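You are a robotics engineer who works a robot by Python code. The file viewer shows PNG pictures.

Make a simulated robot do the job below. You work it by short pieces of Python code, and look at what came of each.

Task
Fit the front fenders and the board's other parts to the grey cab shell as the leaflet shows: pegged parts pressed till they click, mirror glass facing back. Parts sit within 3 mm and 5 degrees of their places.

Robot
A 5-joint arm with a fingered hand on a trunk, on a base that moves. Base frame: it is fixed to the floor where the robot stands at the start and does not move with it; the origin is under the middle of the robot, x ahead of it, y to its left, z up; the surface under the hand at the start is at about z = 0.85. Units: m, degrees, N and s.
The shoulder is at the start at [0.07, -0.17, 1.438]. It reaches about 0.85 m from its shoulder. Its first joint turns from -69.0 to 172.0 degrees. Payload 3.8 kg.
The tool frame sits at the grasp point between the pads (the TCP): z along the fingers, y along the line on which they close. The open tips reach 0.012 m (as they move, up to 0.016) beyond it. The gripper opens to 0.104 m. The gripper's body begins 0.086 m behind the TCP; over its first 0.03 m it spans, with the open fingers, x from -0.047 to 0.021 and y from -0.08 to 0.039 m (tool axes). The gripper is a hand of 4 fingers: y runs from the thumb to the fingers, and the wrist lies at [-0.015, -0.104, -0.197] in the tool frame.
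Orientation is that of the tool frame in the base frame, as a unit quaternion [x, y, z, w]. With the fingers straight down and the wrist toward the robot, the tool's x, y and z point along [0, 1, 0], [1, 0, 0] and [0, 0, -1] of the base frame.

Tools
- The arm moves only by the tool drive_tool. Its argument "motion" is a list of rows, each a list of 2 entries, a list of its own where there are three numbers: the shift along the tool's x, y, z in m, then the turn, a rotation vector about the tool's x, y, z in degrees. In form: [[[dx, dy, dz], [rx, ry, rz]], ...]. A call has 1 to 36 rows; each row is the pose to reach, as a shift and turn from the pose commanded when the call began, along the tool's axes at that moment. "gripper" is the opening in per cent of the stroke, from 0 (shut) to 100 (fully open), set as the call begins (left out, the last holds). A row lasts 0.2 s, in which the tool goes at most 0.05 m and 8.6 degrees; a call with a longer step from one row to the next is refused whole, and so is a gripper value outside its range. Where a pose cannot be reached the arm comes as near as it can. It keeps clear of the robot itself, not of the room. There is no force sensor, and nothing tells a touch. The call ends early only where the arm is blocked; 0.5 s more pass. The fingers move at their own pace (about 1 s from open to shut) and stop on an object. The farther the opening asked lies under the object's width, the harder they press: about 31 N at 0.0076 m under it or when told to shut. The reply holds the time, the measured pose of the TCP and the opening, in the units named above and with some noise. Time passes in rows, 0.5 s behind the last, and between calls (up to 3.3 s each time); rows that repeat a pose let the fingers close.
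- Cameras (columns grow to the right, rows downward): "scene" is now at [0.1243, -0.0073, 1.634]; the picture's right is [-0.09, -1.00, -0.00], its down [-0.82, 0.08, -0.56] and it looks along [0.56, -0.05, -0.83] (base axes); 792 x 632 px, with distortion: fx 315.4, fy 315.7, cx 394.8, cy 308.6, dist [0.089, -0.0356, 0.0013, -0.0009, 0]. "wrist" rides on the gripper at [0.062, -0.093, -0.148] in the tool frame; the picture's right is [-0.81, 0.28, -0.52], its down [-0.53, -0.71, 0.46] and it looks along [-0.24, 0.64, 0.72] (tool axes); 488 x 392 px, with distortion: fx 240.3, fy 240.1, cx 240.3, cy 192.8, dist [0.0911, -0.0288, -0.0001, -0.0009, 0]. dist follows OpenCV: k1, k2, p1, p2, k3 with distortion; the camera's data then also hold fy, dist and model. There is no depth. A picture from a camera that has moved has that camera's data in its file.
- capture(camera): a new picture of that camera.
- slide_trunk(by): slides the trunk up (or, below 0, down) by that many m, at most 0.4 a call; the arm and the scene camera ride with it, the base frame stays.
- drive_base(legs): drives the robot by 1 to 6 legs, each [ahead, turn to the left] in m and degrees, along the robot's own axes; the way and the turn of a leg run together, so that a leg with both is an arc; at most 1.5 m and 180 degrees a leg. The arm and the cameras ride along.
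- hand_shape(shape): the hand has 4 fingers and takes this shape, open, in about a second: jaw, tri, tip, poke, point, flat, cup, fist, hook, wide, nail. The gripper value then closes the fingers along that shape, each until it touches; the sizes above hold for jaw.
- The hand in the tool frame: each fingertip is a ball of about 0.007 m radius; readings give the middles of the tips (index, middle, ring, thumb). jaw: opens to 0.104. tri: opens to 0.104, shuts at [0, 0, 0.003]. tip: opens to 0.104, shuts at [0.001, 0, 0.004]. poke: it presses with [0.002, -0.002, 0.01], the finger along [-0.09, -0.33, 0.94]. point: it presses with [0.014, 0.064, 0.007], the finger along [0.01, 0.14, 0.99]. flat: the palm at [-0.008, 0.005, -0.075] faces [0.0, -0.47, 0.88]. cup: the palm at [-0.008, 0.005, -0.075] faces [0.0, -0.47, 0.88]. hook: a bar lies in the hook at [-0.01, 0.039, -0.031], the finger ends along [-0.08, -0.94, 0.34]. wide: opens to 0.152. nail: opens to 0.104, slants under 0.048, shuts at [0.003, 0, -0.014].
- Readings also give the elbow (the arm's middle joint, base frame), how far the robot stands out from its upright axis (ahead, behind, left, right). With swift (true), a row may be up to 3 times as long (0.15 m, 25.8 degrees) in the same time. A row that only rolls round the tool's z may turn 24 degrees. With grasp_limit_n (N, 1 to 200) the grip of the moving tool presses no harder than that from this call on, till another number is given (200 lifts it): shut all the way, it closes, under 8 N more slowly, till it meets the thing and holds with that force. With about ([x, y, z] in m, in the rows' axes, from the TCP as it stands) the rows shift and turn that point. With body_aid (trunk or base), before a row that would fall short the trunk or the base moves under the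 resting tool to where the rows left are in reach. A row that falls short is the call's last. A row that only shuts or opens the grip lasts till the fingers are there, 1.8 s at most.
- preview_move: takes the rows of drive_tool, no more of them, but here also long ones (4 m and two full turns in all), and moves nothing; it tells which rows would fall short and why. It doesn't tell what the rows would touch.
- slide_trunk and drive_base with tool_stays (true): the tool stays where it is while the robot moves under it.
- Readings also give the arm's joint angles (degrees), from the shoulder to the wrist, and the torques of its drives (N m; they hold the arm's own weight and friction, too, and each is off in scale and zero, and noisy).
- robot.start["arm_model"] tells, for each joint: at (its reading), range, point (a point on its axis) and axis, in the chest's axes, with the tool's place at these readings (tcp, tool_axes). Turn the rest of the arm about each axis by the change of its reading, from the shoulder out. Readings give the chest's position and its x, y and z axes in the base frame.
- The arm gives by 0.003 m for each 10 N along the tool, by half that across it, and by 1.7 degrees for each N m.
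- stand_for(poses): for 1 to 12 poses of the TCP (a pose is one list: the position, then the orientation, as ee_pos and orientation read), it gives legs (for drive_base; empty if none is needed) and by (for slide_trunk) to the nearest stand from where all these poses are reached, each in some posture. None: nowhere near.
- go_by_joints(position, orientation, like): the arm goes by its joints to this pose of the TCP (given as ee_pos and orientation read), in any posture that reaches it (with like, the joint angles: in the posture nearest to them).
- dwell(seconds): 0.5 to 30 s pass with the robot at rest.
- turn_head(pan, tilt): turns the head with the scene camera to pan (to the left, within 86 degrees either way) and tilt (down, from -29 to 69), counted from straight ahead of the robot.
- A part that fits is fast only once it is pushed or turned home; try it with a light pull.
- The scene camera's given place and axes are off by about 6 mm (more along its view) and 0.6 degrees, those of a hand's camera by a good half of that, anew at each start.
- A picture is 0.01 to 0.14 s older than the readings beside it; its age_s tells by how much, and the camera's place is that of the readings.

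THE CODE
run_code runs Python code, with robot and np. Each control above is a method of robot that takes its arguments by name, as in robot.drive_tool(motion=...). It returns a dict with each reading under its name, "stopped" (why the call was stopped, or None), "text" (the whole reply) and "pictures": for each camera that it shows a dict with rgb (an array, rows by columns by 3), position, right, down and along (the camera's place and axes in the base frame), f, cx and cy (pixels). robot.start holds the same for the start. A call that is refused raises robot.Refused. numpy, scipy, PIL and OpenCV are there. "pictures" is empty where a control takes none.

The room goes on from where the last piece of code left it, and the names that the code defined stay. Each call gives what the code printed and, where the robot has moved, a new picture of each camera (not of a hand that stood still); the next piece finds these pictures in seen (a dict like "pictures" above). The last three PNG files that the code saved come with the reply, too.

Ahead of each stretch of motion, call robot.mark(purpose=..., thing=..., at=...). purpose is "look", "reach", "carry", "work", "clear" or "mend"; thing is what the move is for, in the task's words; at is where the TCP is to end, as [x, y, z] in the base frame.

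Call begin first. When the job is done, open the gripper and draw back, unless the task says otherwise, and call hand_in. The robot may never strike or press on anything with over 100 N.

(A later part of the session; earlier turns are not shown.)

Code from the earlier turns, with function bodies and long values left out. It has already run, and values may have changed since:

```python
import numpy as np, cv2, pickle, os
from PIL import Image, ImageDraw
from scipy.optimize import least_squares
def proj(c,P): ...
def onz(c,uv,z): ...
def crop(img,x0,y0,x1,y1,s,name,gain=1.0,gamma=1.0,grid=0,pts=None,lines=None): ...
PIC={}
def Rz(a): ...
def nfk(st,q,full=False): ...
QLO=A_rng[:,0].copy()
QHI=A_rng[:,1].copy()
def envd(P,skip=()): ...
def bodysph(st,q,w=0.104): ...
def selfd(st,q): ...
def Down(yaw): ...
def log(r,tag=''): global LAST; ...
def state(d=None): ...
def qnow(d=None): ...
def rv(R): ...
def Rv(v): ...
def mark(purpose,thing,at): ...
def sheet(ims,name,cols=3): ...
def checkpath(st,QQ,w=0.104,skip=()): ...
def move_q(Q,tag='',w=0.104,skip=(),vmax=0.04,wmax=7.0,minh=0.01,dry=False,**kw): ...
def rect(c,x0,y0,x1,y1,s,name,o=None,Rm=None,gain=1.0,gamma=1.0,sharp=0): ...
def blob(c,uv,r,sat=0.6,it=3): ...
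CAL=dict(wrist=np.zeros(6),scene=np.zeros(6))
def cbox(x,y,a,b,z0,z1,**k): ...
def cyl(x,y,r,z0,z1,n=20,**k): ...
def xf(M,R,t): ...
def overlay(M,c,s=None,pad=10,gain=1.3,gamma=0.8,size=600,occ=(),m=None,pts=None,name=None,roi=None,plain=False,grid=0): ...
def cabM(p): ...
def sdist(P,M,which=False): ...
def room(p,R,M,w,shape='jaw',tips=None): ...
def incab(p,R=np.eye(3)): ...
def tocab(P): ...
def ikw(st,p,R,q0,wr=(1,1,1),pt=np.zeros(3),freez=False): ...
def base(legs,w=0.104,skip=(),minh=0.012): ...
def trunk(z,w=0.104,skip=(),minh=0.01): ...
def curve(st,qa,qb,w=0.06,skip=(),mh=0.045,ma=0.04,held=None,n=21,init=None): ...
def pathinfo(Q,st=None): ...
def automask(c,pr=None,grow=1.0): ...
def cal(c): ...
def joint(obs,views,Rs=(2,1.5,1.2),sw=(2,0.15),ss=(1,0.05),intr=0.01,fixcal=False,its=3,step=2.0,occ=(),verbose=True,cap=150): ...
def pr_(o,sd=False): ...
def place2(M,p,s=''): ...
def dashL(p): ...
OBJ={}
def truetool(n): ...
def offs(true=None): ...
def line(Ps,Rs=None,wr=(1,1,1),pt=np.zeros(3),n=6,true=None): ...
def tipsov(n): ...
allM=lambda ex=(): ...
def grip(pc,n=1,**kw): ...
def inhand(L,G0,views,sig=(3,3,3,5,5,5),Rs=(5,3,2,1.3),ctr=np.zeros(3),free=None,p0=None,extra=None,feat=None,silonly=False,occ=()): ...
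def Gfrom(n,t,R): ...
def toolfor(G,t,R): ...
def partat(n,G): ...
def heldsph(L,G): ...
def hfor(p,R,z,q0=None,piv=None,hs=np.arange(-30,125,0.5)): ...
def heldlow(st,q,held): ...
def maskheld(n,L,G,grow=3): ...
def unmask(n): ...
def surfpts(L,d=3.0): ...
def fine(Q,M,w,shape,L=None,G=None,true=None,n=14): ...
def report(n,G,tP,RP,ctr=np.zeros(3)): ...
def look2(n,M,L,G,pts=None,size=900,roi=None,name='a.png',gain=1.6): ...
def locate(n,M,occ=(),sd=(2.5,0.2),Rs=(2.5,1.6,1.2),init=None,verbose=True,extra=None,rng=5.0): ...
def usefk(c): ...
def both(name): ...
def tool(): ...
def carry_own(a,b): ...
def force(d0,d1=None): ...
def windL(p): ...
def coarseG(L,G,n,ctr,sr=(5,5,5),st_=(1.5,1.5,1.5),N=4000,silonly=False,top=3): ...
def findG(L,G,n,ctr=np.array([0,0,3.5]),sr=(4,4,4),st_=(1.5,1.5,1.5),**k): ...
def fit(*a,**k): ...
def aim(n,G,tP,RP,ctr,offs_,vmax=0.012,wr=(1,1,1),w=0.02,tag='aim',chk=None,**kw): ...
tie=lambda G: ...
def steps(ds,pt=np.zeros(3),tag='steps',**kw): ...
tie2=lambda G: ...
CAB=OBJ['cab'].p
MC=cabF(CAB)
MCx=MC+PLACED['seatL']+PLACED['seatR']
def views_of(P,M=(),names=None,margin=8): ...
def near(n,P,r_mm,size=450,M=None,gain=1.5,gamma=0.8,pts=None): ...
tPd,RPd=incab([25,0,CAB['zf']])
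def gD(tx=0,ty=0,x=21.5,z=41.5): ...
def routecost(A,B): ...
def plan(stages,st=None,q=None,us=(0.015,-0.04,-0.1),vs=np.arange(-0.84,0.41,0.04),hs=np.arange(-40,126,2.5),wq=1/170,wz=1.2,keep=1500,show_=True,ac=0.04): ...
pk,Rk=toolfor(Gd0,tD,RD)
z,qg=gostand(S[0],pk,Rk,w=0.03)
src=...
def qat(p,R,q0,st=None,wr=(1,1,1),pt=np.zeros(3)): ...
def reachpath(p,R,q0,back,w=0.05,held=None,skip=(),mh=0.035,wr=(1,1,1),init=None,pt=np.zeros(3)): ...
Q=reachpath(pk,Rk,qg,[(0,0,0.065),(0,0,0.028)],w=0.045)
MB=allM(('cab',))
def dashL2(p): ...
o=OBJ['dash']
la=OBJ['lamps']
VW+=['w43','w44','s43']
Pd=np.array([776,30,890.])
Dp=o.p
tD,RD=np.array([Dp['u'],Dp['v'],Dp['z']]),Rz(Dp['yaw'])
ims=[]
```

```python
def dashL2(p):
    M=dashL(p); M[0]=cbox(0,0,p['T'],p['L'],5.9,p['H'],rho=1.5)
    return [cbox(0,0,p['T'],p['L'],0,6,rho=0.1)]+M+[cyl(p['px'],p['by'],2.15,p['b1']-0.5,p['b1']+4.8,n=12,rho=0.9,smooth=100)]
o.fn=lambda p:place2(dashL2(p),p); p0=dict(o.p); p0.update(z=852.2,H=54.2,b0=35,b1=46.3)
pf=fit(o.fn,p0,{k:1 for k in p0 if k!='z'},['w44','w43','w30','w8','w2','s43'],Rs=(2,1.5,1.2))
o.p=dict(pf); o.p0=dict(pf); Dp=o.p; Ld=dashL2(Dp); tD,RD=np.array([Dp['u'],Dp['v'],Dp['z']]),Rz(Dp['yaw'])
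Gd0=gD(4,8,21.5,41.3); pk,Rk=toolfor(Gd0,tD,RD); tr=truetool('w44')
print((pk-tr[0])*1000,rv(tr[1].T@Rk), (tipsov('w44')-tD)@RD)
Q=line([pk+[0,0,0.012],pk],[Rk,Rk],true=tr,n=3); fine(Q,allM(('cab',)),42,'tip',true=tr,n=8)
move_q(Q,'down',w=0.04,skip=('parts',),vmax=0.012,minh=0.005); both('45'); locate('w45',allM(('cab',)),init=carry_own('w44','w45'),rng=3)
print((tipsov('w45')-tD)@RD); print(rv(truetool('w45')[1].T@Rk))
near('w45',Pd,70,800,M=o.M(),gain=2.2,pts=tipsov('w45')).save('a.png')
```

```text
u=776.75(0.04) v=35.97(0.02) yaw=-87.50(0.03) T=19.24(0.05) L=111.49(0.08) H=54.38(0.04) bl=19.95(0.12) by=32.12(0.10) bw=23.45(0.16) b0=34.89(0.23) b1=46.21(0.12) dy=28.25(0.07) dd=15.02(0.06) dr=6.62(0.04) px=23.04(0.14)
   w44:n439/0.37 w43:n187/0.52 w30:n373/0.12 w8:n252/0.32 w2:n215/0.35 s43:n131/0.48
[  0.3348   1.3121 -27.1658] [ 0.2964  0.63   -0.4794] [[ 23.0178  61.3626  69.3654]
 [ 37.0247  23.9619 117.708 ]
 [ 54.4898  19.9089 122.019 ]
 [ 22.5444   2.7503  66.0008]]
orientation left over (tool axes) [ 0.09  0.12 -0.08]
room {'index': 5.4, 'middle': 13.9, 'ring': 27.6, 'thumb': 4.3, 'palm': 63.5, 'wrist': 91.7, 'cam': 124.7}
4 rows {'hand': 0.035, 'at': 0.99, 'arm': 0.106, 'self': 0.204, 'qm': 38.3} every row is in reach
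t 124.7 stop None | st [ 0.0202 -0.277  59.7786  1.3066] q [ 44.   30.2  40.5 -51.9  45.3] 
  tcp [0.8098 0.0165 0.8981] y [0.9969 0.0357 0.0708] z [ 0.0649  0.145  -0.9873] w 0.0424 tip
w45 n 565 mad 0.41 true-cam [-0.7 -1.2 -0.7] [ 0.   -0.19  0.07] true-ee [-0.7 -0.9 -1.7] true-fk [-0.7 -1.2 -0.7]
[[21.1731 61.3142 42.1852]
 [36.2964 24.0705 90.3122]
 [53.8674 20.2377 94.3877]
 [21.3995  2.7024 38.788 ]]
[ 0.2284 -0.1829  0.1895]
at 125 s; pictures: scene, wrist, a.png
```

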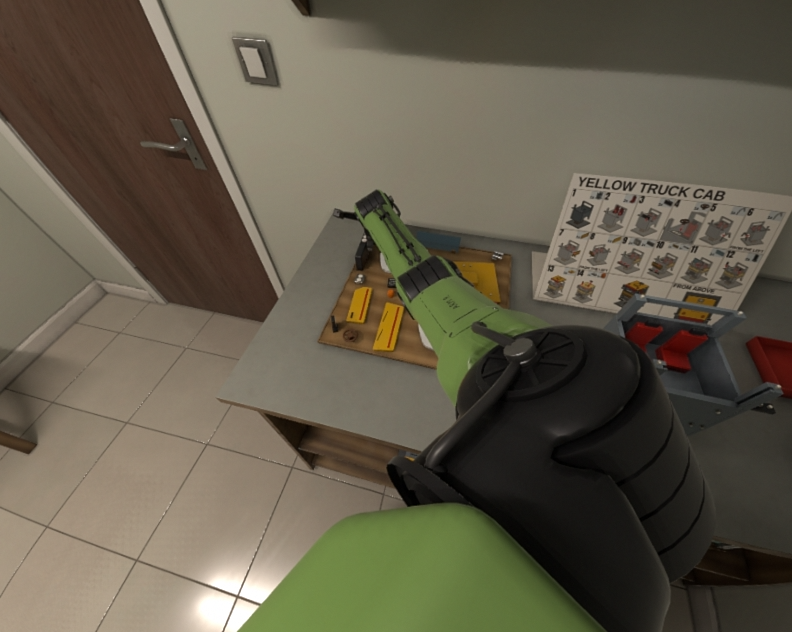

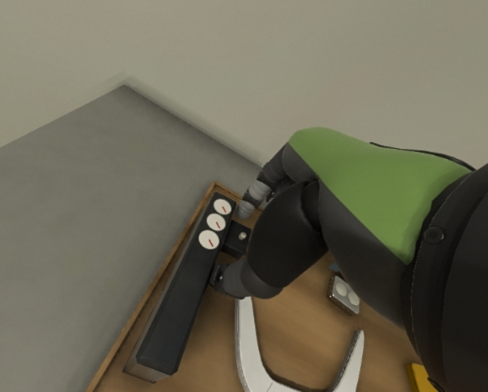

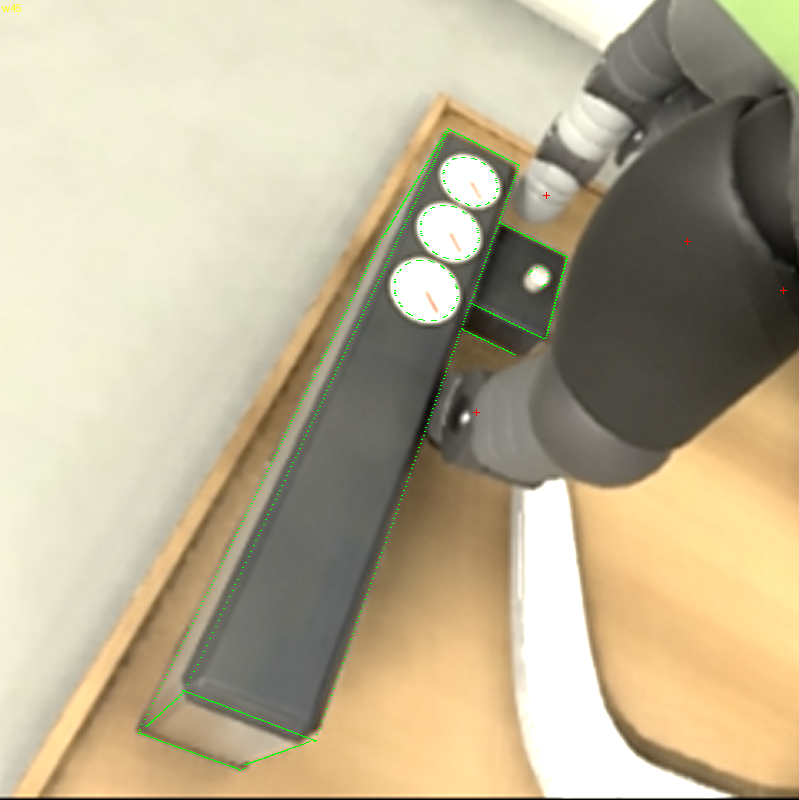

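```python
grip(0); both('46'); locate('w46',allM(('cab','dash')),init=carry_own('w45','w46'),rng=0,sd=(0.8,0.1),occ=o.M())
ctrD=np.array([0,0,3.5])
Gd=findG(Ld,Gfrom('w46',tD,RD),'w46',sr=(2,2,2)); report('w46',Gd,tD,RD); 
tp=np.array(LAST['fingertips'])*1000; print((tp-Gd[0])@Gd[1])
mark('carry','dashboard',toolfor(Gd,tPd,RPd)[0])
steps([(0,0,5),(0,0,14),(0,0,28),(0,0,45),(0,0,58)]); both('47')
Gd2=findG(Ld,Gd,'w47',sr=(4,4,4)); t,R=partat('w47',Gd2); print(t,rv(RD.T@R))
look2('w47',[],Ld,Gd2,gain=2)
```

```text
grip None 0.0148 [[0.0009, 0.0127, 0.0041], [-0.0083, -0.0033, -0.0524], [-0.0247, -0.0075, -0.06], [0.0002, -0.0176, 0.0018]]
w46 n 76 mad 0.56 true-cam [-0.2 -1.2 -0.6] [-0.   -0.03  0.03] true-ee [-0.3 -1.  -1.8] true-fk [-0.2 -1.2 -0.6]
tx=0.37(0.06) ty=-0.67(0.07) tz=-1.65(0.17) rx=-0.38(0.12) ry=0.04(0.05) rz=-0.00(0.05)
   w46:n521/0.28
   change in hand: at ctr [-0.4 -1.2 -1.1] deg [-0.4 -3.1 -1. ]
w46 part off its place (part axes): mm [ 3.28 -1.11 -0.5 ] deg [ 0.52 -3.15  0.75]
[[20.2769 45.9924 40.1422]
 [39.8849 26.3286 92.6945]
 [57.3399 21.4465 96.6757]
 [20.6564 15.6011 40.4493]]
steps asked [ 0  0 58] went [ 0.4 -1.2 57.3] w 0.0143 None
tx=-1.37(0.07) ty=1.86(0.10) tz=3.58(0.19) rx=2.52(0.16) ry=0.80(0.05) rz=0.86(0.06)
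   w47:n574/0.21
   change in hand: at ctr [-1.3  2.8  4.4] deg [-1.8  0.7 -0.8]
[781.532   31.7145 903.7039] [ 2.9964 -3.7682  0.3763]
at 128 s; pictures: scene, wrist, a.png
```

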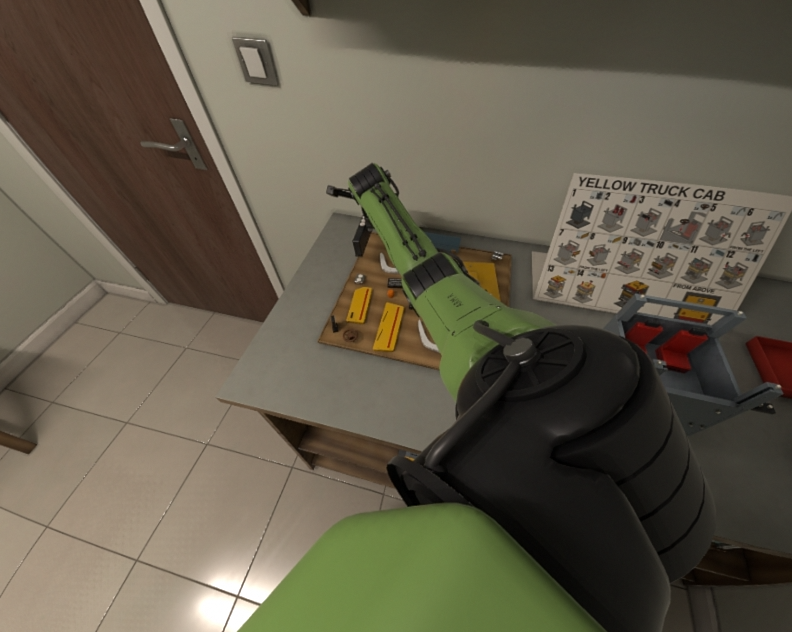

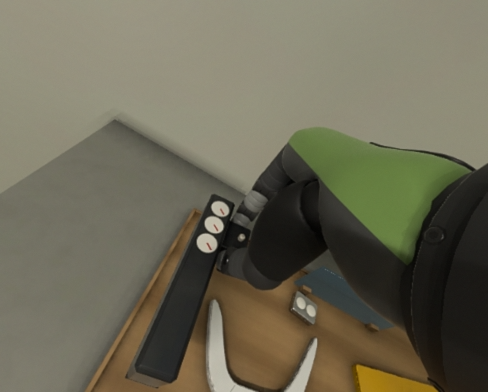

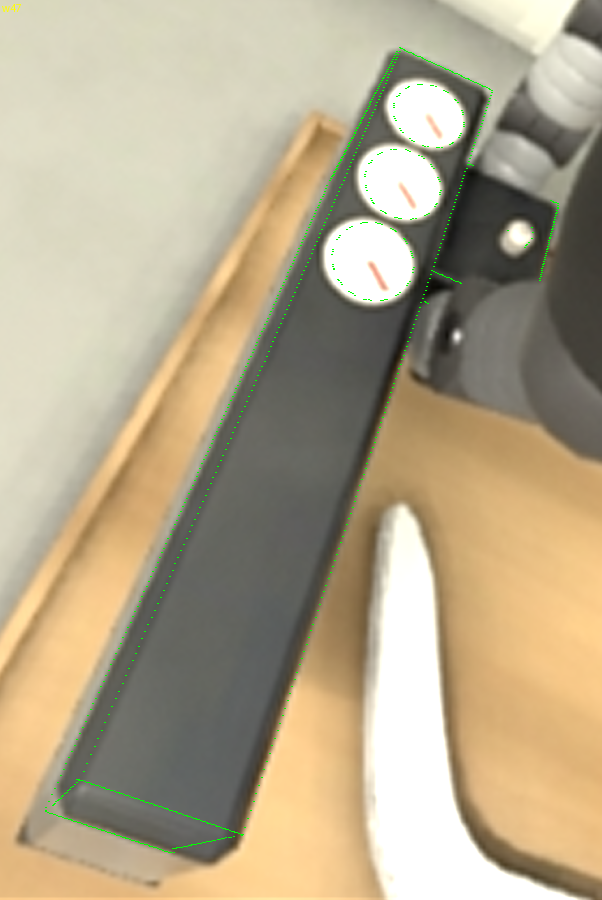

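```python
sheet([crop(PIC[n],110,180,280,392,4,None,2.2,0.8,grid=10) for n in ('w46','w47')],'a.png',2)
```

```text
at 128 s; pictures: a.png
```

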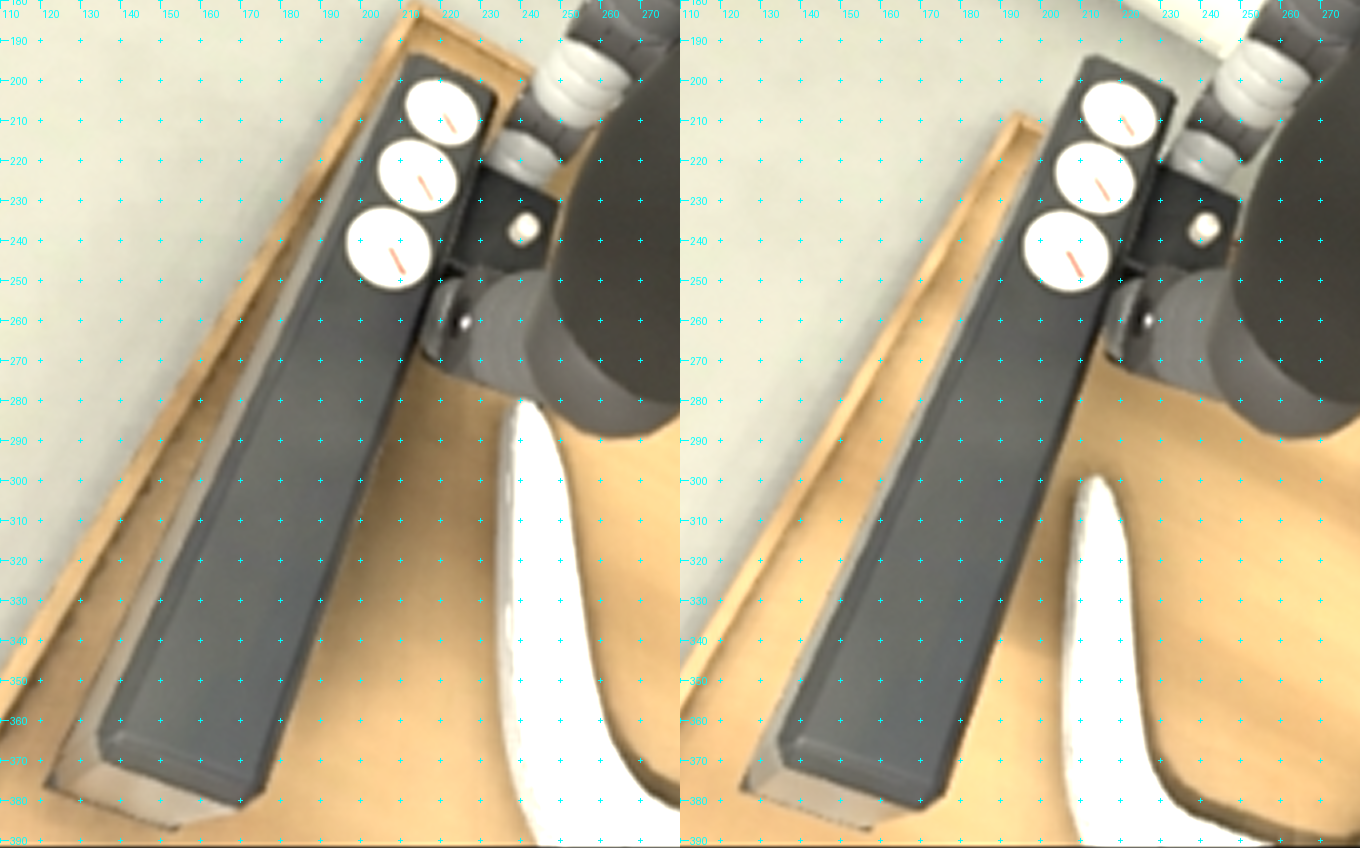

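```python
src='''
def pnp(obs,G0,sig=(5,5,5,8,8,8),ctr=np.array([0,0,3.5])):
    """obs: list of (picture, local point, uv); the part's frame in the tool frame"""
    def G(x): dR=Rv(x[3:]); return dR@(G0[0]-ctr)+ctr+x[:3],dR@G0[1]
    cs={n:(cal(n),truetool('w'+n[1:])) for n,_,_ in obs}
    def f(x):
        t,R=G(x); return np.r_[np.concatenate([(proj(cs[n][0],cs[n][1][0]+cs[n][1][1]@(t+R@np.array(P,float))/1000)[0]-uv)/0.5 for n,P,uv in obs]),x/np.array(sig)]
    o=least_squares(f,np.zeros(6)); print('pnp',o.x.round(1),'res',(o.fun[:-6]*0.5).round(1)); return G(o.x)
def dG(Ga,Gb,ctr=np.array([0,0,3.5])): print('   change in hand: at ctr',(Gb[1]@Ga[1].T@(ctr-Ga[0])+Gb[0]-ctr).round(1),'deg',rv(Gb[1]@Ga[1].T).round(1))
def fineG(L,G,n,ctr=np.array([0,0,3.5]),Rs=(2.0,1.4,1.2),sig=(1.5,1.5,1.5,2,2,2),**k):
    views=[n] if isinstance(n,str) else n
    for v in views: unmask(v)
    G2=inhand(L,G,views,ctr=ctr,Rs=Rs,sig=sig,**k); dG(G,G2,ctr); return G2
'''
open('/workdir/lib23.py','w').write(src); exec(src)
T,L_,H=Dp['T']/2,Dp['L']/2,Dp['H']
pts=[(-T,-L_,0),(T,-L_,0)]+[(0,Dp['dy']+k*Dp['dd'],H+0.6) for k in(-1,0,1)]+[(Dp['px'],Dp['by'],Dp['b1']+4.3)]
G45=Gfrom('w45',tD,RD)
uv45=proj(cal('w45'),(tD+np.array(pts)@RD.T)/1000); print(uv45.round(1))
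Ga=pnp([('w47',P,np.array(u)) for P,u in zip(pts,[(125.2,377.5),(158.5,387.3),(206.7,242.6),(213.8,224.3),(220,208.2),(241.7,237)])],G45)
Gd=fineG(Ld,Ga,'w47'); dG(G45,Gd); tp=np.array(LAST['fingertips'])*1000; print((tp-Gd[0])@Gd[1])
look2('w47',[],Ld,Gd,gain=2)
```

```text
[[122.3 372.1]
 [153.2 383.4]
 [208.9 239. ]
 [216.  221.6]
 [222.2 206.4]
 [243.3 234.5]]
pnp [ 0.2 -1.3  0.4 -0.9 -1.4 -2. ] res [ 1.   0.1 -1.2  0.1  0.3  0.1 -0.   0.2 -0.3  0.4  0.3 -1. ]
tx=0.00(0.05) ty=-0.44(0.06) tz=-0.29(0.14) rx=0.33(0.10) ry=0.64(0.05) rz=0.68(0.05)
   w47:n575/0.20
   change in hand: at ctr [ 0.  -0.4 -0.3] deg [0.3 0.6 0.7]
   change in hand: at ctr [ 0.2 -1.8  0.1] deg [-0.5 -0.8 -1.3]
[[ 21.0071  47.6162  41.0871]
 [ 39.0704  26.5753  99.7523]
 [ 56.5496  22.9882 104.3634]
 [ 21.1019  15.8088  41.6217]]
at 128 s; pictures: a.png
```

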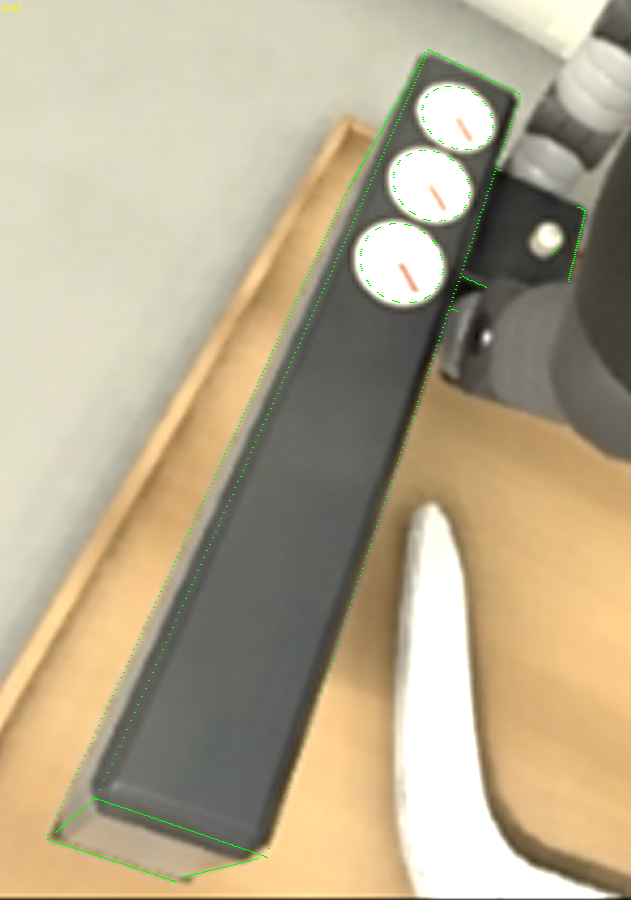

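```python
src='''
def curve(st,qa,qb,w=0.06,skip=(),mh=0.045,ma=0.04,held=None,n=21,init=None,up=None,wu=1.0,wrot=0.5):
    t=np.linspace(0,1,n)[:,None]; qa=np.array(qa,float); qb=np.array(qb,float)
    def Q(x,t=t): return qa+(qb-qa)*t+np.sin(np.pi*t)*x[...,None,:5]+np.sin(2*np.pi*t)*x[...,None,5:10]+np.sin(3*np.pi*t)*x[...,None,10:15]
    def cl(QQ):
        S=np.broadcast_to(st,QQ.shape[:-1]+(4,)); hp,hr,ap,ar=bodysph(S,QQ,w); P,R=nfk(S,QQ)
        if held is not None: hp=np.concatenate([hp,P[...,None,:]+np.einsum('...ij,kj->...ki',R,held[:,:3])],-2); hr=np.r_[hr,held[:,3]]
        return envd(hp,skip)-hr,envd(ap)-ar,selfd(S,QQ),P,R
    h0,a0,s0_,_,_=cl(Q(np.zeros(15)))
    lim=lambda v,m: np.minimum(m,np.minimum(v[0]+0.25*t,v[-1]+0.25*(1-t)))
    LH,LA,LS=lim(h0,mh),lim(a0,ma),lim(s0_[:,None],0.04)[:,0]; u=np.zeros(3) if up is None else np.array(up,float)
    def F(X,k):
        QQ=Q(X); h,a,sd,P,R=cl(QQ); qm=np.minimum(QQ-QLO,QHI-QQ); B=len(X)
        return np.concatenate([x.reshape(B,-1) for x in (np.diff(QQ,axis=1)/12,np.diff(P,axis=1)/0.04,wrot*np.diff(R,axis=1)/0.17,wu*(R@u)[...,:2]/0.35,np.maximum(0,LH-h)/k,np.maximum(0,LA-a)/k,np.maximum(0,LS-sd)/k,np.maximum(0,4-qm))],1)
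    best=None
    for i0 in (init or [(0,0,0,0,0),(0,0,35,0,0),(20,0,0,0,0)]):
        x=np.r_[i0,np.zeros(10)].astype(float)
        for k in (0.06,0.015,0.004):
            def J(x): r=F(np.r_[x[None],x[None]+0.05*np.eye(15)],k); return (r[1:]-r[0]).T/0.05
            o=least_squares(lambda x:F(x[None],k)[0],x,jac=J,max_nfev=16,x_scale=10.); x=o.x
        if best is None or o.cost<best.cost: best=o
        if init is None and np.abs(o.fun[(n-1)*17+2*n:]).max()<0.4: break
    out=Q(best.x,np.linspace(0,1,41)[1:,None])
    if up is not None: print('most lean of the held part',np.degrees(np.arccos(np.clip((nfk(np.broadcast_to(st,(40,4)),out)[1]@u)[:,2],-1,1))).max().round(0))
    return list(out)
'''
open('/workdir/lib24.py','w').write(src); exec(src)
pP,RP=toolfor(Gd,tPd,RPd); print(room(pP*1000,RP,MCx,23,'tip'))
wh=[(np.array([0.5,-0.015,0.865]),Down(y),0,'wheel %d'%y) for y in (0,30,60)]
S=plan([dict(poses=[(pP,RP,0,'place')],ws=0.4,zmax=1.33)])
st=state(); stp=np.r_[st[:3],S[0][3]+0.13]; hs_=heldsph(Ld,Gd)
Q=curve(stp,qnow(),S[0][4:9],0.03,held=hs_,up=Gd[1][:,2]); pathinfo(Q,stp); print(checkpath(stp,np.array(Q),0.03)); print(np.array(Q)[::5].round(0))
hh=hfor(pP,RP,S[0][3],S[0][4:9]); print(hh)
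```

```text
{'index': 1.8, 'middle': 7.6, 'ring': 10.1, 'thumb': 29.0, 'palm': 21.9, 'wrist': 44.1, 'cam': 62.3}
cost 2.88
  place          u 0.020 v -0.28 h   5 z 1.269 q [-46. 130.  93.  57.  68.] sens [-2.5 -1.   1. ] arm 0.066 [[0.0, -54.78]]
most lean of the held part 23.0
path len 0.378 direct 0.324 via [ 0.73 -0.06  1.05] [ 0.63 -0.09  1.05] [ 0.56 -0.08  1.08]
{'hand': 0.093, 'at': 0.15, 'arm': 0.045, 'self': 0.185, 'qm': 17.0}
[[ 40.  33.  57. -64.  47.]
 [ 20.  38.  81. -62.  60.]
 [ -1.  49.  98. -52.  73.]
 [-20.  66. 105. -34.  84.]
 [-35.  84. 105. -12.  91.]
 [-42.  99. 101.   9.  90.]
 [-45. 111.  97.  27.  84.]
 [-46. 122.  94.  44.  75.]]
[(np.float64(4.999999952381328), array([-45.905 , 129.991 ,  92.7873,  56.6184,  67.5367]))]
at 128 s; pictures: none, as the robot has not moved
```

```python
mark('carry','dashboard',pP)
trunk(stp[3],w=0.025)
Q=curve(state(),qnow(),S[0][4:9],0.03,held=hs_,up=Gd[1][:,2])[3::4]
move_q(Q,'carry dash',w=0.025,wmax=6)
print('lowest',heldlow(state(),qnow(),hs_)); assert heldlow(state(),qnow(),hs_)>1.097
base([[0,S[0][2]-state()[2]]],w=0.025)
both('48'); Gd1=fineG(Ld,Gd,'w48',Rs=(3,2,1.3)); maskheld('w48',Ld,Gd1); locate('w48',MCx); unmask('w48'); report('w48',Gd1,tPd,RPd)
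look2('w48',MCx,Ld,Gd1,roi=(0,60,330,392),size=1000)
```

```text
trunk None [ 0.0207 -0.277  59.7786  1.4001]
most lean of the held part 23.0
28 rows {'hand': 0.094, 'at': 0.23, 'arm': 0.045, 'self': 0.185, 'qm': 17.0} every row is in reach
t 135.4 stop None | st [ 0.0194 -0.2771 59.7786  1.3976] q [-45.6 129.9  92.9  56.8  67.6] 
  tcp [ 0.5076 -0.074   1.147 ] y [-0.7924  0.6064  0.0661] z [-0.1467 -0.0843 -0.9856] w 0.0142 tip
lowest 1.1021894906677188
{'hand': 0.042, 'arm': 0.087, 'umax': 0.019, 'end': array([ 0.0194, -0.2771,  5.    ,  1.3976])}
base None [ 0.0192 -0.2772  5.4346  1.4022]
tx=0.28(0.06) ty=-0.17(0.08) tz=-0.72(0.17) rx=-0.72(0.13) ry=-1.10(0.05) rz=1.71(0.05)
   w48:n582/0.32
   change in hand: at ctr [ 0.3 -0.2 -0.7] deg [-0.7 -1.1  1.7]
w48 n 1169 mad 0.29 true-cam [ 1.8 -0.4 -2. ] [ 0.11 -0.1  -0.02] true-ee [ 1.   0.2 -2.4] true-fk [ 1.8 -0.4 -2. ]
w48 part off its place (part axes): mm [  2.58   3.21 128.43] deg [ 0.33 -1.16 -1.54]
at 139 s; pictures: scene, wrist, a.png
```

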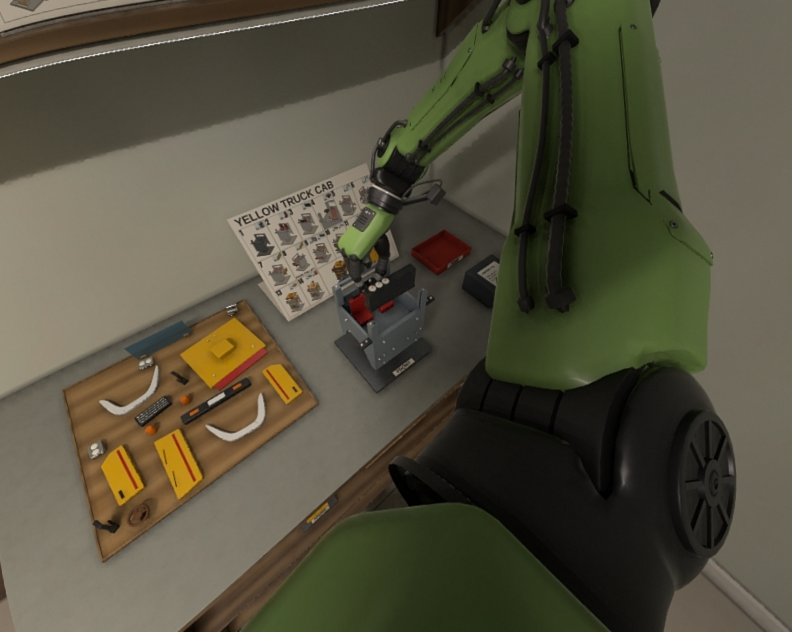

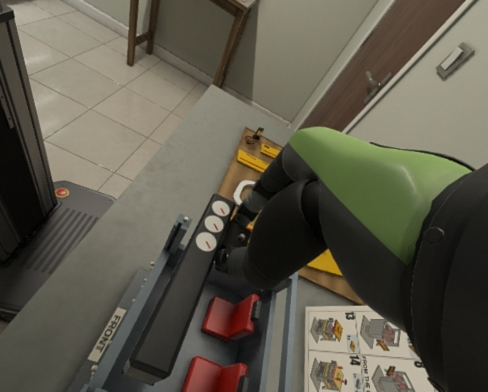

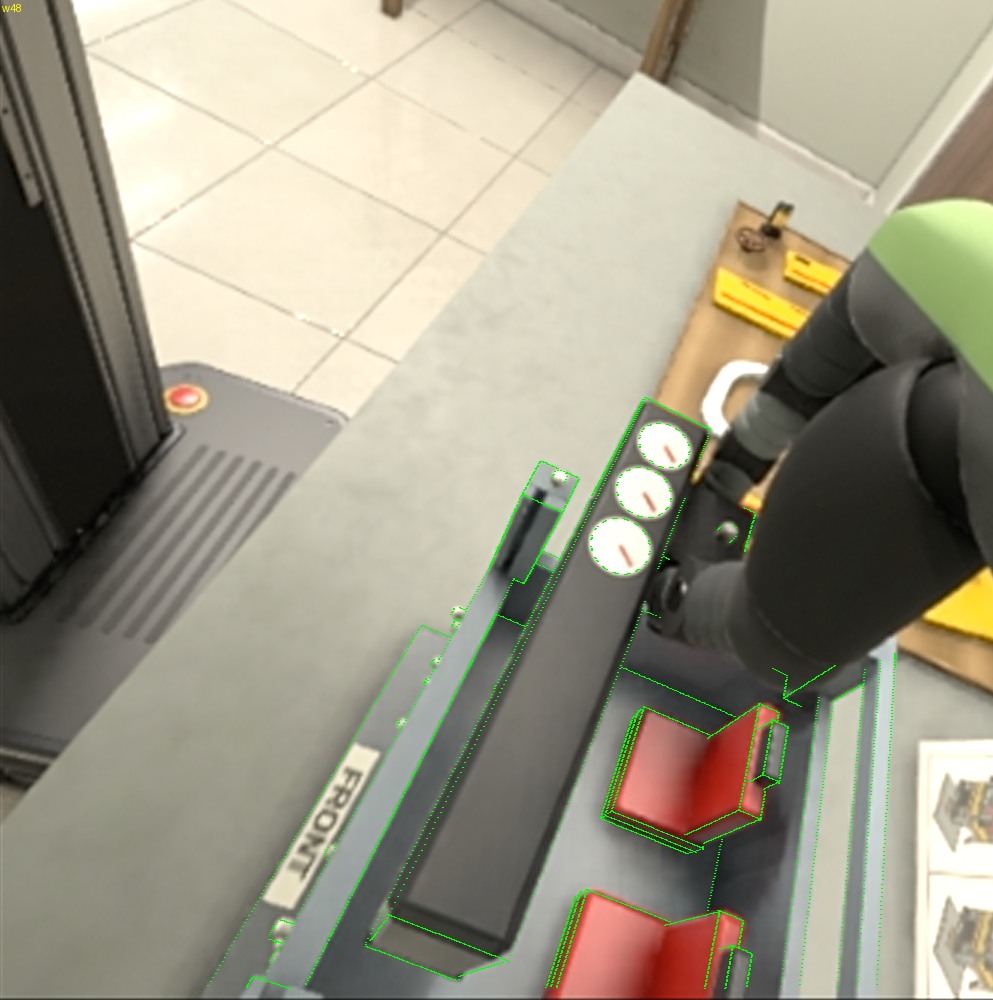

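```python
for n in ('w1','w7','w6'):
    if PIC[n].get('mask') is None: automask(PIC[n])
locate('w1',MC,rng=7); locate('w7',MC,init=PIC['w6']['own'],rng=3)
for y in (40.2,-24.3,43.2,21.2):
    x=25 if y in (40.2,-24.3) else 101.6
    P=incab([x,y,CAB['zf']+3.3])[0]; obs=[]
    for n in ('w6','w7','w1'):
        c=cal(n); uv=proj(c,P/1000)[0]; b=blob(c,uv,3.6 if n!='w1' else 2.6)
        if b is None: continue
        print(y,n,(b[0]-uv).round(2),tocab(onz(c,b[0],(CAB['zf']+3.3)/1000)[0]*1000).round(2))
sheet([near(n,incab([25,y,975])[0],8,350,M=MC) for n in ('w6','w7','w1') for y in (40.2,-24.3)],'b.png',6)
Mh=xf(Ld,*partat('w48',Gd1)[::-1]); locate('s48',MCx+allM(('cab','dash')),occ=Mh,sd=(1.5,0.2),rng=0,verbose=False); print(PIC['s48']['own'])
locate('s48',MCx,occ=Mh,sd=(1.,0.02),rng=0,verbose=False,init=PIC['s48']['own']); print(PIC['s48']['own'])
Gd1=fineG(Ld,Gd1,['w48','s48']); report('w48',Gd1,tPd,RPd); look2('s48',MCx,Ld,Gd1,gain=2);
```

```text
w1 n 1248 mad 0.33 true-cam [-1.5 -3.5 -0.7] [ 0.48 -0.04  0.14] true-ee [-1.7 -2.2 -1.3] true-fk [-3.2 -2.1 -1.4]
w7 n 1172 mad 0.27 true-cam [ 1.5 -1.  -2.2] [ 0.13 -0.04 -0.03] true-ee [ 2.1 -1.  -2. ] true-fk [ 1.5  0.  -1.8]
40.2 w6 [-0.55 -0.24] [ 24.48  40.49 975.69]
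40.2 w7 [-0.01 -0.27] [ 24.91  40.46 975.69]
40.2 w1 [0.06 0.74] [ 24.11  39.92 975.69]
-24.3 w6 [-0.38 -0.57] [ 24.59 -23.85 975.69]
-24.3 w1 [-1.03 -0.11] [ 24.9  -22.78 975.69]
43.2 w6 [-0.46 -0.05] [101.14  43.31 975.69]
43.2 w7 [-0.17 -0.03] [101.43  43.25 975.69]
43.2 w1 [-0.06 -0.61] [102.54  43.48 975.69]
21.2 w6 [-0.38 -0.12] [101.23  21.36 975.69]
21.2 w7 [-0.13 -0.22] [101.44  21.43 975.69]
21.2 w1 [-0.05 -0.52] [102.43  21.42 975.69]
[-0.6406  0.0891 -0.5655 -0.0149  0.0579 -0.0237]
[-0.0395  0.2884 -0.7799  0.0028  0.0142 -0.0088]
tx=0.10(0.05) ty=-0.16(0.07) tz=-0.28(0.13) rx=-0.19(0.12) ry=-0.04(0.05) rz=-0.07(0.05)
   w48:n556/0.32 s48:n189/0.27
   change in hand: at ctr [ 0.1 -0.2 -0.3] deg [-0.2 -0.  -0.1]
w48 part off its place (part axes): mm [  2.57   3.17 128.58] deg [ 0.54 -1.21 -1.51]
at 139 s; pictures: a.png
```

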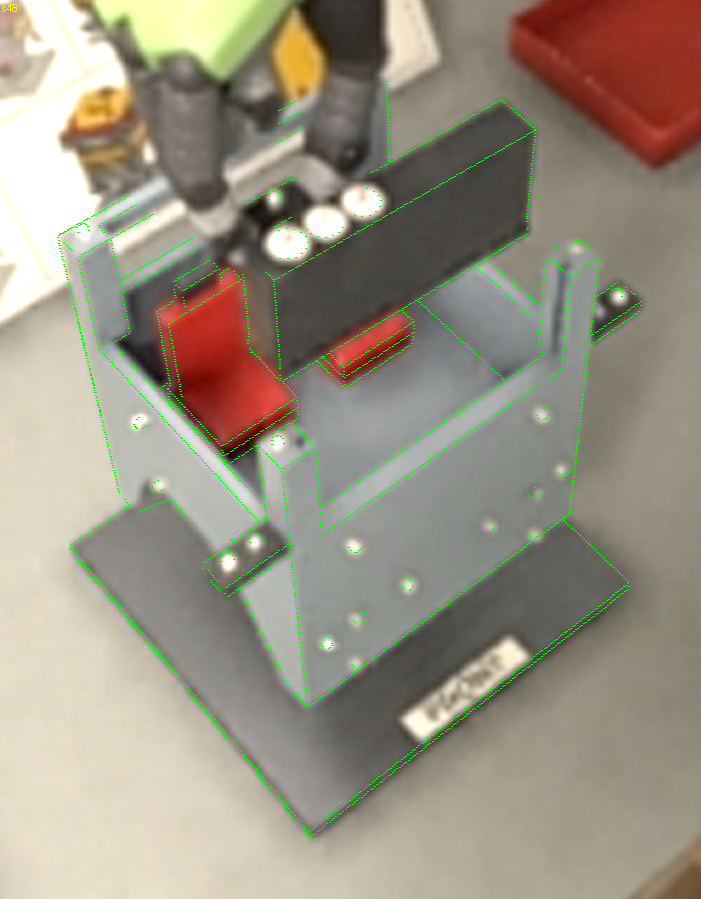

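```python
src='''
def solve6(n,G,tP,RP):
    """trunk height and joints that put the held part exactly at tP,RP, after picture n"""
    st,q,dp,dR=offs(truetool(n)); p,R=toolfor(G,tP,RP); x=ikw(st,p-dp,dR.T@R,q,freez=True); s=st.copy(); s[3]=x[5]/100
    print('z %.4f'%s[3],'q',x[:5].round(1),'left',rv(R.T@dR@nfk(s,x[:5])[1]).round(2)); return s[3],x[:5]
'''
open('/workdir/lib25.py','w').write(src); exec(src)
Gd=Gd1; tPd,RPd=incab([24.8,0.1,CAB['zf']])
zf_,qf_=solve6('w48',Gd,tPd,RPd)
move_q([qf_],'square',w=0.025,skip=('cab',),vmax=0.012)
both('49'); Gd=fineG(Ld,Gd,'w49'); maskheld('w49',Ld,Gd); locate('w49',MCx,init=carry_own('w48','w49'),rng=2.5); unmask('w49'); e=report('w49',Gd,tPd,RPd)
t,R=partat('w49',Gd); pt_,Rt_=truetool('w49'); SP=surfpts(Ld)@R.T+t
print([ (round(float(sdist(SP-[0,0,d],cabM(CAB)).min()),1)) for d in np.linspace(0,e[2]-12,8)], room(pt_*1000-[0,0,e[2]-12],Rt_,MCx,23,'tip'))
```

```text
z 1.2761 q [-47.5 131.   91.9  57.6  66.8] left [-0.  0.  0.]
1 rows {'hand': 0.237, 'at': 0.0, 'arm': 0.194, 'self': 0.258, 'qm': 16.0} every row is in reach
t 139.2 stop None | st [ 0.0201 -0.2777  5.4549  1.4021] q [-47.5 130.8  91.9  57.5  66.6] 
  tcp [ 0.4669 -0.5601  1.1437] y [0.0072 0.9987 0.0511] z [-0.1754  0.0516 -0.9831] w 0.0143 tip
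tx=-0.10(0.06) ty=0.14(0.09) tz=0.29(0.17) rx=0.23(0.13) ry=0.03(0.05) rz=0.09(0.05)
   w49:n566/0.32
   change in hand: at ctr [-0.1  0.1  0.3] deg [0.2 0.  0.1]
w49 n 1268 mad 0.36 true-cam [ 1.1  0.2 -1.8] [ 0.3  -0.15  0.1 ] true-ee [ 1.6  0.8 -2.3] true-fk [ 1.1  0.2 -1.8]
w49 part off its place (part axes): mm [  0.46   0.13 125.22] deg [ 0.11 -0.21  0.  ]
[13.7, 4.7, 4.7, 4.7, 4.7, 4.7, 4.7, 4.7] {'index': 5.4, 'middle': 18.6, 'ring': 19.8, 'thumb': 29.9, 'palm': 25.9, 'wrist': 51.2, 'cam': 74.8}
at 139 s; pictures: scene, wrist
```

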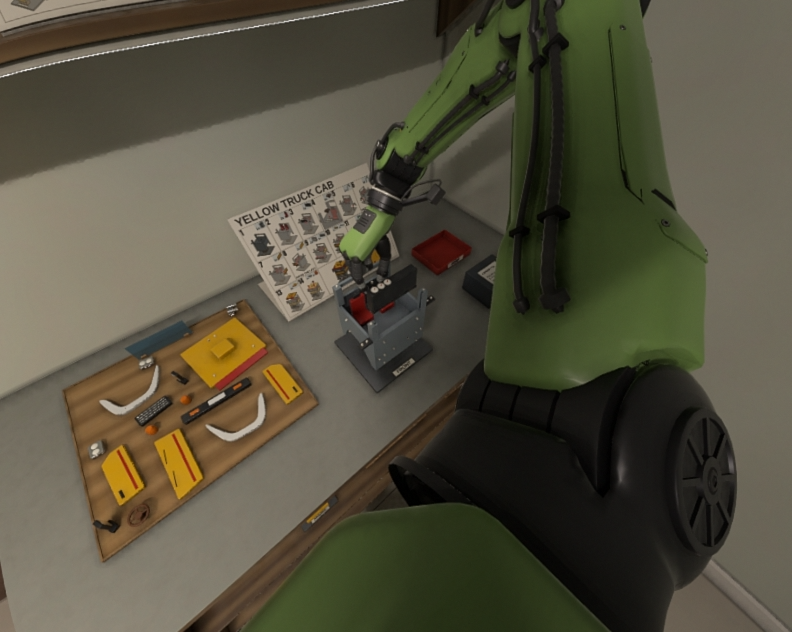

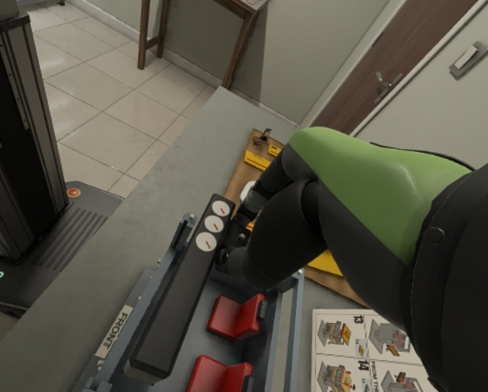

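```python
r=log(robot.slide_trunk(by=-(e[2]-10)/1000),'trunk'); print(r['stopped'],state())
both('50'); Gd=fineG(Ld,Gd,'w50',occ=MCx); maskheld('w50',Ld,Gd); locate('w50',MCx,init=carry_own('w49','w50'),rng=2.5); unmask('w50'); Gd=fineG(Ld,Gd,'w50',occ=MCx); e=report('w50',Gd,tPd,RPd)
look2('w50',MCx,Ld,Gd,roi=(0,60,330,392),size=1000,gain=2);
```

```text
None [ 0.0193 -0.2775  5.4474  1.2868]
tx=-0.40(0.06) ty=0.18(0.07) tz=0.85(0.15) rx=0.37(0.12) ry=0.43(0.06) rz=0.44(0.06)
   w50:n550/0.42
   change in hand: at ctr [-0.4  0.2  0.9] deg [0.4 0.4 0.4]
w50 n 1252 mad 0.35 true-cam [ 1.7  0.8 -2.3] [ 0.46 -0.23 -0.01] true-ee [ 1.1  0.5 -1.5] true-fk [ 1.7  0.8 -2.3]
tx=0.00(0.07) ty=-0.00(0.07) tz=-0.01(0.15) rx=0.03(0.12) ry=-0.00(0.06) rz=0.01(0.06)
   w50:n525/0.40
   change in hand: at ctr [ 0. -0. -0.] deg [ 0. -0.  0.]
w50 part off its place (part axes): mm [ 0.78  1.   10.39] deg [-0.39  0.1  -0.39]
at 141 s; pictures: scene, wrist, a.png
```

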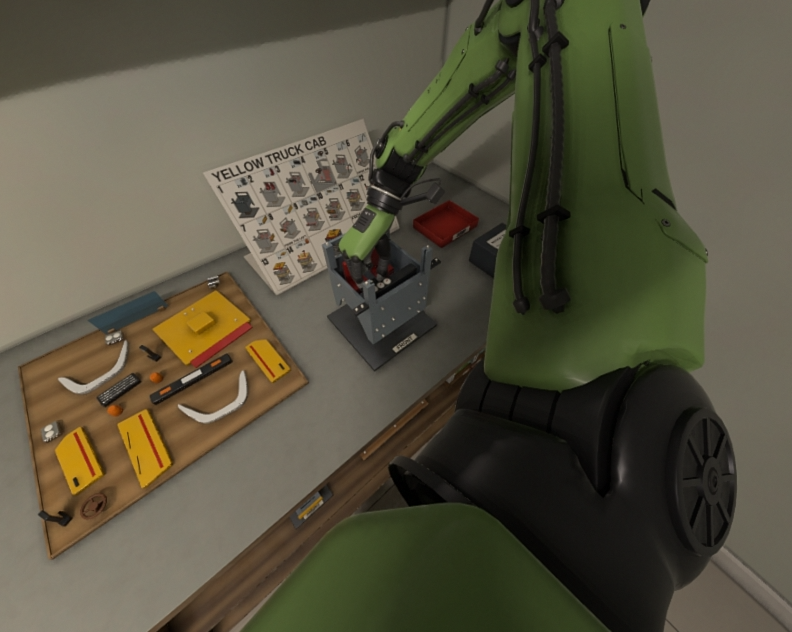

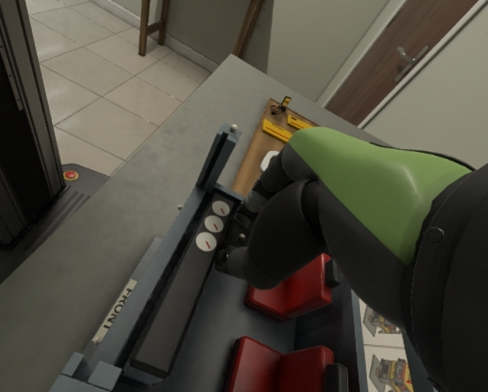

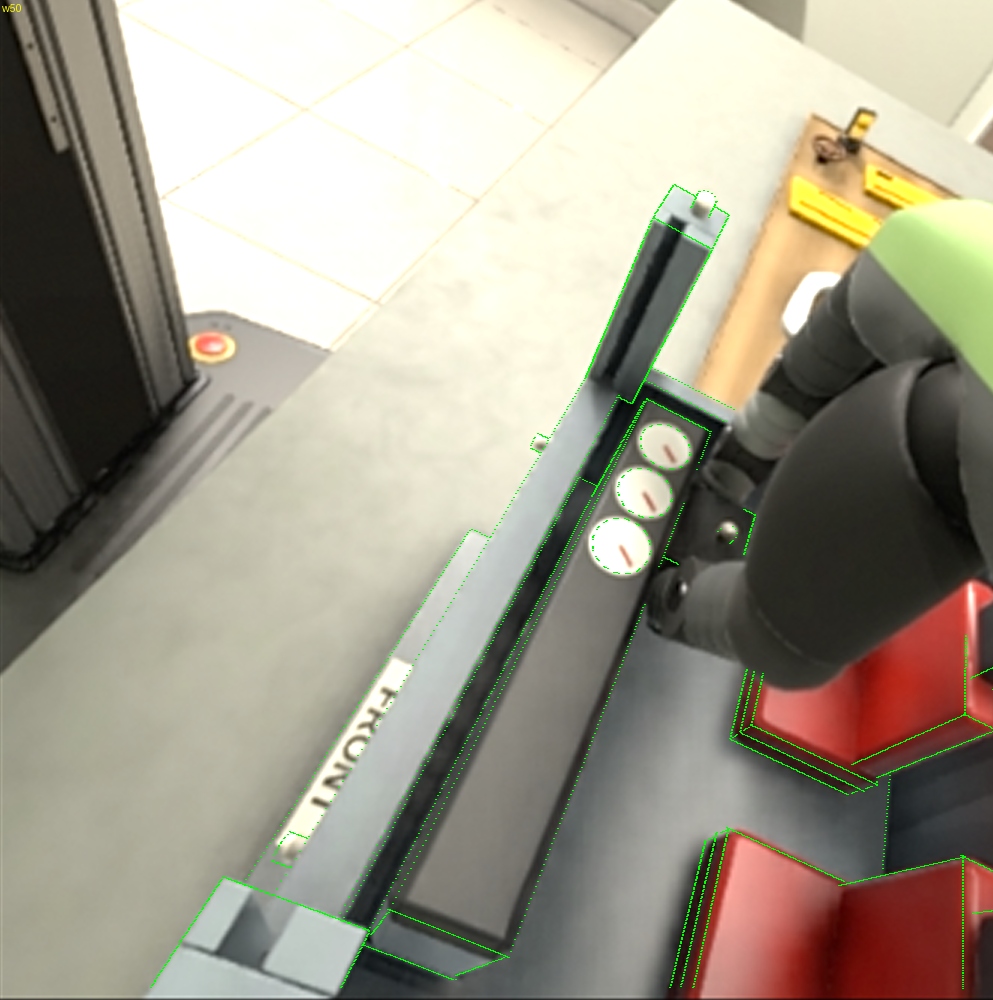

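```python
def dials(n): return np.array([blob(PIC[n],u,r)[0] for u,r in (((206.7,242.6),11.5),((220,208.2),8.5),((241.7,237),5))])
print(dials('w48')-dials('w47'),dials('w50')-dials('w48'))
Gd=Gd1; e=report('w50',Gd,tPd,RPd); d0=LAST
mark('work','dashboard',toolfor(Gd,tPd,RPd)[0])
aim('w50',Gd,tPd,RPd,np.array([0,8,0]),[(0,0,6.5),(0,0,2.0)],vmax=0.004)
print(force(d0)); both('51'); print(dials('w51')-dials('w50'))
maskheld('w51',Ld,Gd); locate('w51',MCx,init=carry_own('w50','w51'),rng=2.5); unmask('w51'); e=report('w51',Gd,tPd,RPd)
```

```text
[[-0.8693 -1.4254]
 [ 0.453  -0.6461]
 [ 0.8676 -1.4756]] [[-0.2429 -0.0468]
 [ 0.0111 -0.0684]
 [ 0.0801 -0.2942]]
w50 part off its place (part axes): mm [ 1.06  0.97 10.96] deg [ 0.33 -0.38  0.  ]
orientation left over (tool axes) [ 0.41 -0.55  0.1 ]
4 rows {'hand': 0.156, 'at': 0.99, 'arm': 0.072, 'self': 0.258, 'qm': 15.8} every row is in reach
t 142.4 stop None | st [ 0.0196 -0.2777  5.4474  1.2868] q [-48.5 131.   92.2  56.2  66. ] 
  tcp [ 0.4662 -0.5608  1.0197] y [0.0082 0.9992 0.0382] z [-0.1713  0.039  -0.9844] w 0.0141 tip
[-0.2 -0.8  0.4]
[[ 0.1154  0.1902]
 [-0.1794  0.0667]
 [-0.0479 -0.066 ]]
w51 n 1235 mad 0.33 true-cam [ 1.8  0.8 -2.5] [ 0.43 -0.32 -0.06] true-ee [ 1.2  1.6 -2.4] true-fk [ 1.8  0.8 -2.5]
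w51 part off its place (part axes): mm [-0.43 -0.2   1.4 ] deg [-0.19 -0.52 -0.01]
at 142 s; pictures: scene, wrist
```

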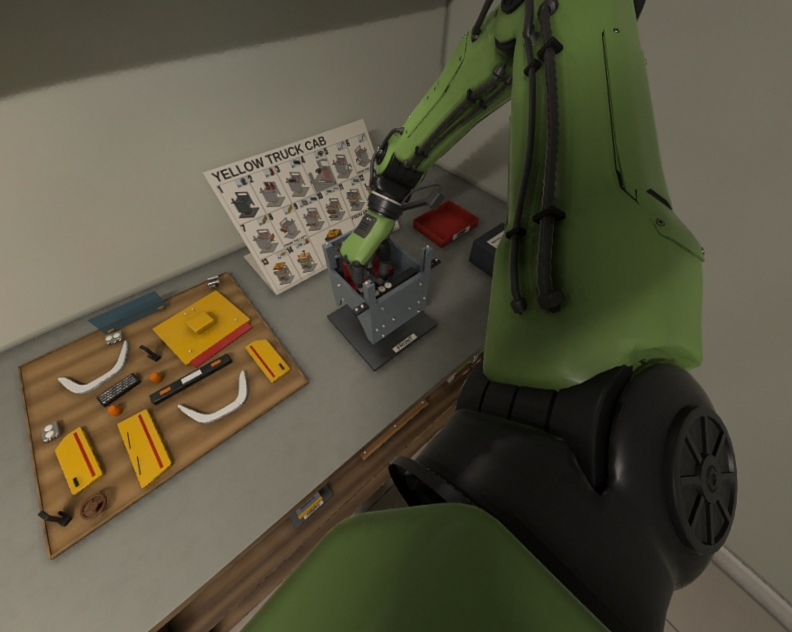

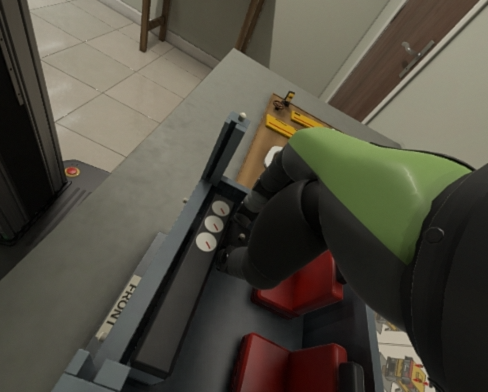

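```python
d0=LAST
steps([(0,0,-2.5),(0,0,-5),(0,0,-7.5),(0,0,-7.5)],tag='press'); print(force(d0))
both('52'); print(dials('w52')-dials('w51'))
G2=fineG(Ld,Gd,'w52',occ=MCx); G1=fineG(Ld,Gd,'w51',occ=MCx); dG(G1,G2)
maskheld('w52',Ld,G2); locate('w52',MCx,init=carry_own('w51','w52'),rng=2.5); unmask('w52'); e=report('w52',G2,tPd,RPd); report('w51',G1,tPd,RPd)
sheet([crop(PIC[n],90,150,300,392,3.2,None,2.4,0.8) for n in ('w51','w52')],'a.png',2)
```

```text
press asked [ 0.   0.  -7.5] went [ 0.4  1.2 -4.2] w 0.0142 None
[ -0.8   1.3 -10.3]
[[ 0.8667  0.6306]
 [ 0.6256 -0.4609]
 [ 0.6171  0.3337]]
tx=1.22(0.09) ty=-0.23(0.06) tz=-1.33(0.21) rx=-2.06(0.11) ry=-1.41(0.37) rz=-0.82(0.05)
   w52:n429/0.21
   change in hand: at ctr [ 1.2 -0.2 -1.3] deg [-2.1 -1.4 -0.8]
tx=-0.48(0.07) ty=0.47(0.07) tz=0.97(0.18) rx=0.19(0.14) ry=0.20(0.07) rz=0.06(0.06)
   w51:n503/0.43
   change in hand: at ctr [-0.5  0.5  1. ] deg [0.2 0.2 0.1]
   change in hand: at ctr [ 1.7 -0.7 -2.3] deg [-2.3 -1.6 -0.9]
w52 n 1159 mad 0.32 true-cam [ 2.2 -0.3 -0.9] [ 0.42 -0.29 -0.05] true-ee [ 0.2  0.7 -2.3] true-fk [ 2.2 -0.3 -0.9]
w52 part off its place (part axes): mm [ 0.75  0.54 -1.16] deg [ 1.13 -2.36  0.03]
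w51 part off its place (part axes): mm [-0.27  0.19  0.57] deg [-0.39 -0.32 -0.02]
at 143 s; pictures: scene, wrist, a.png
```

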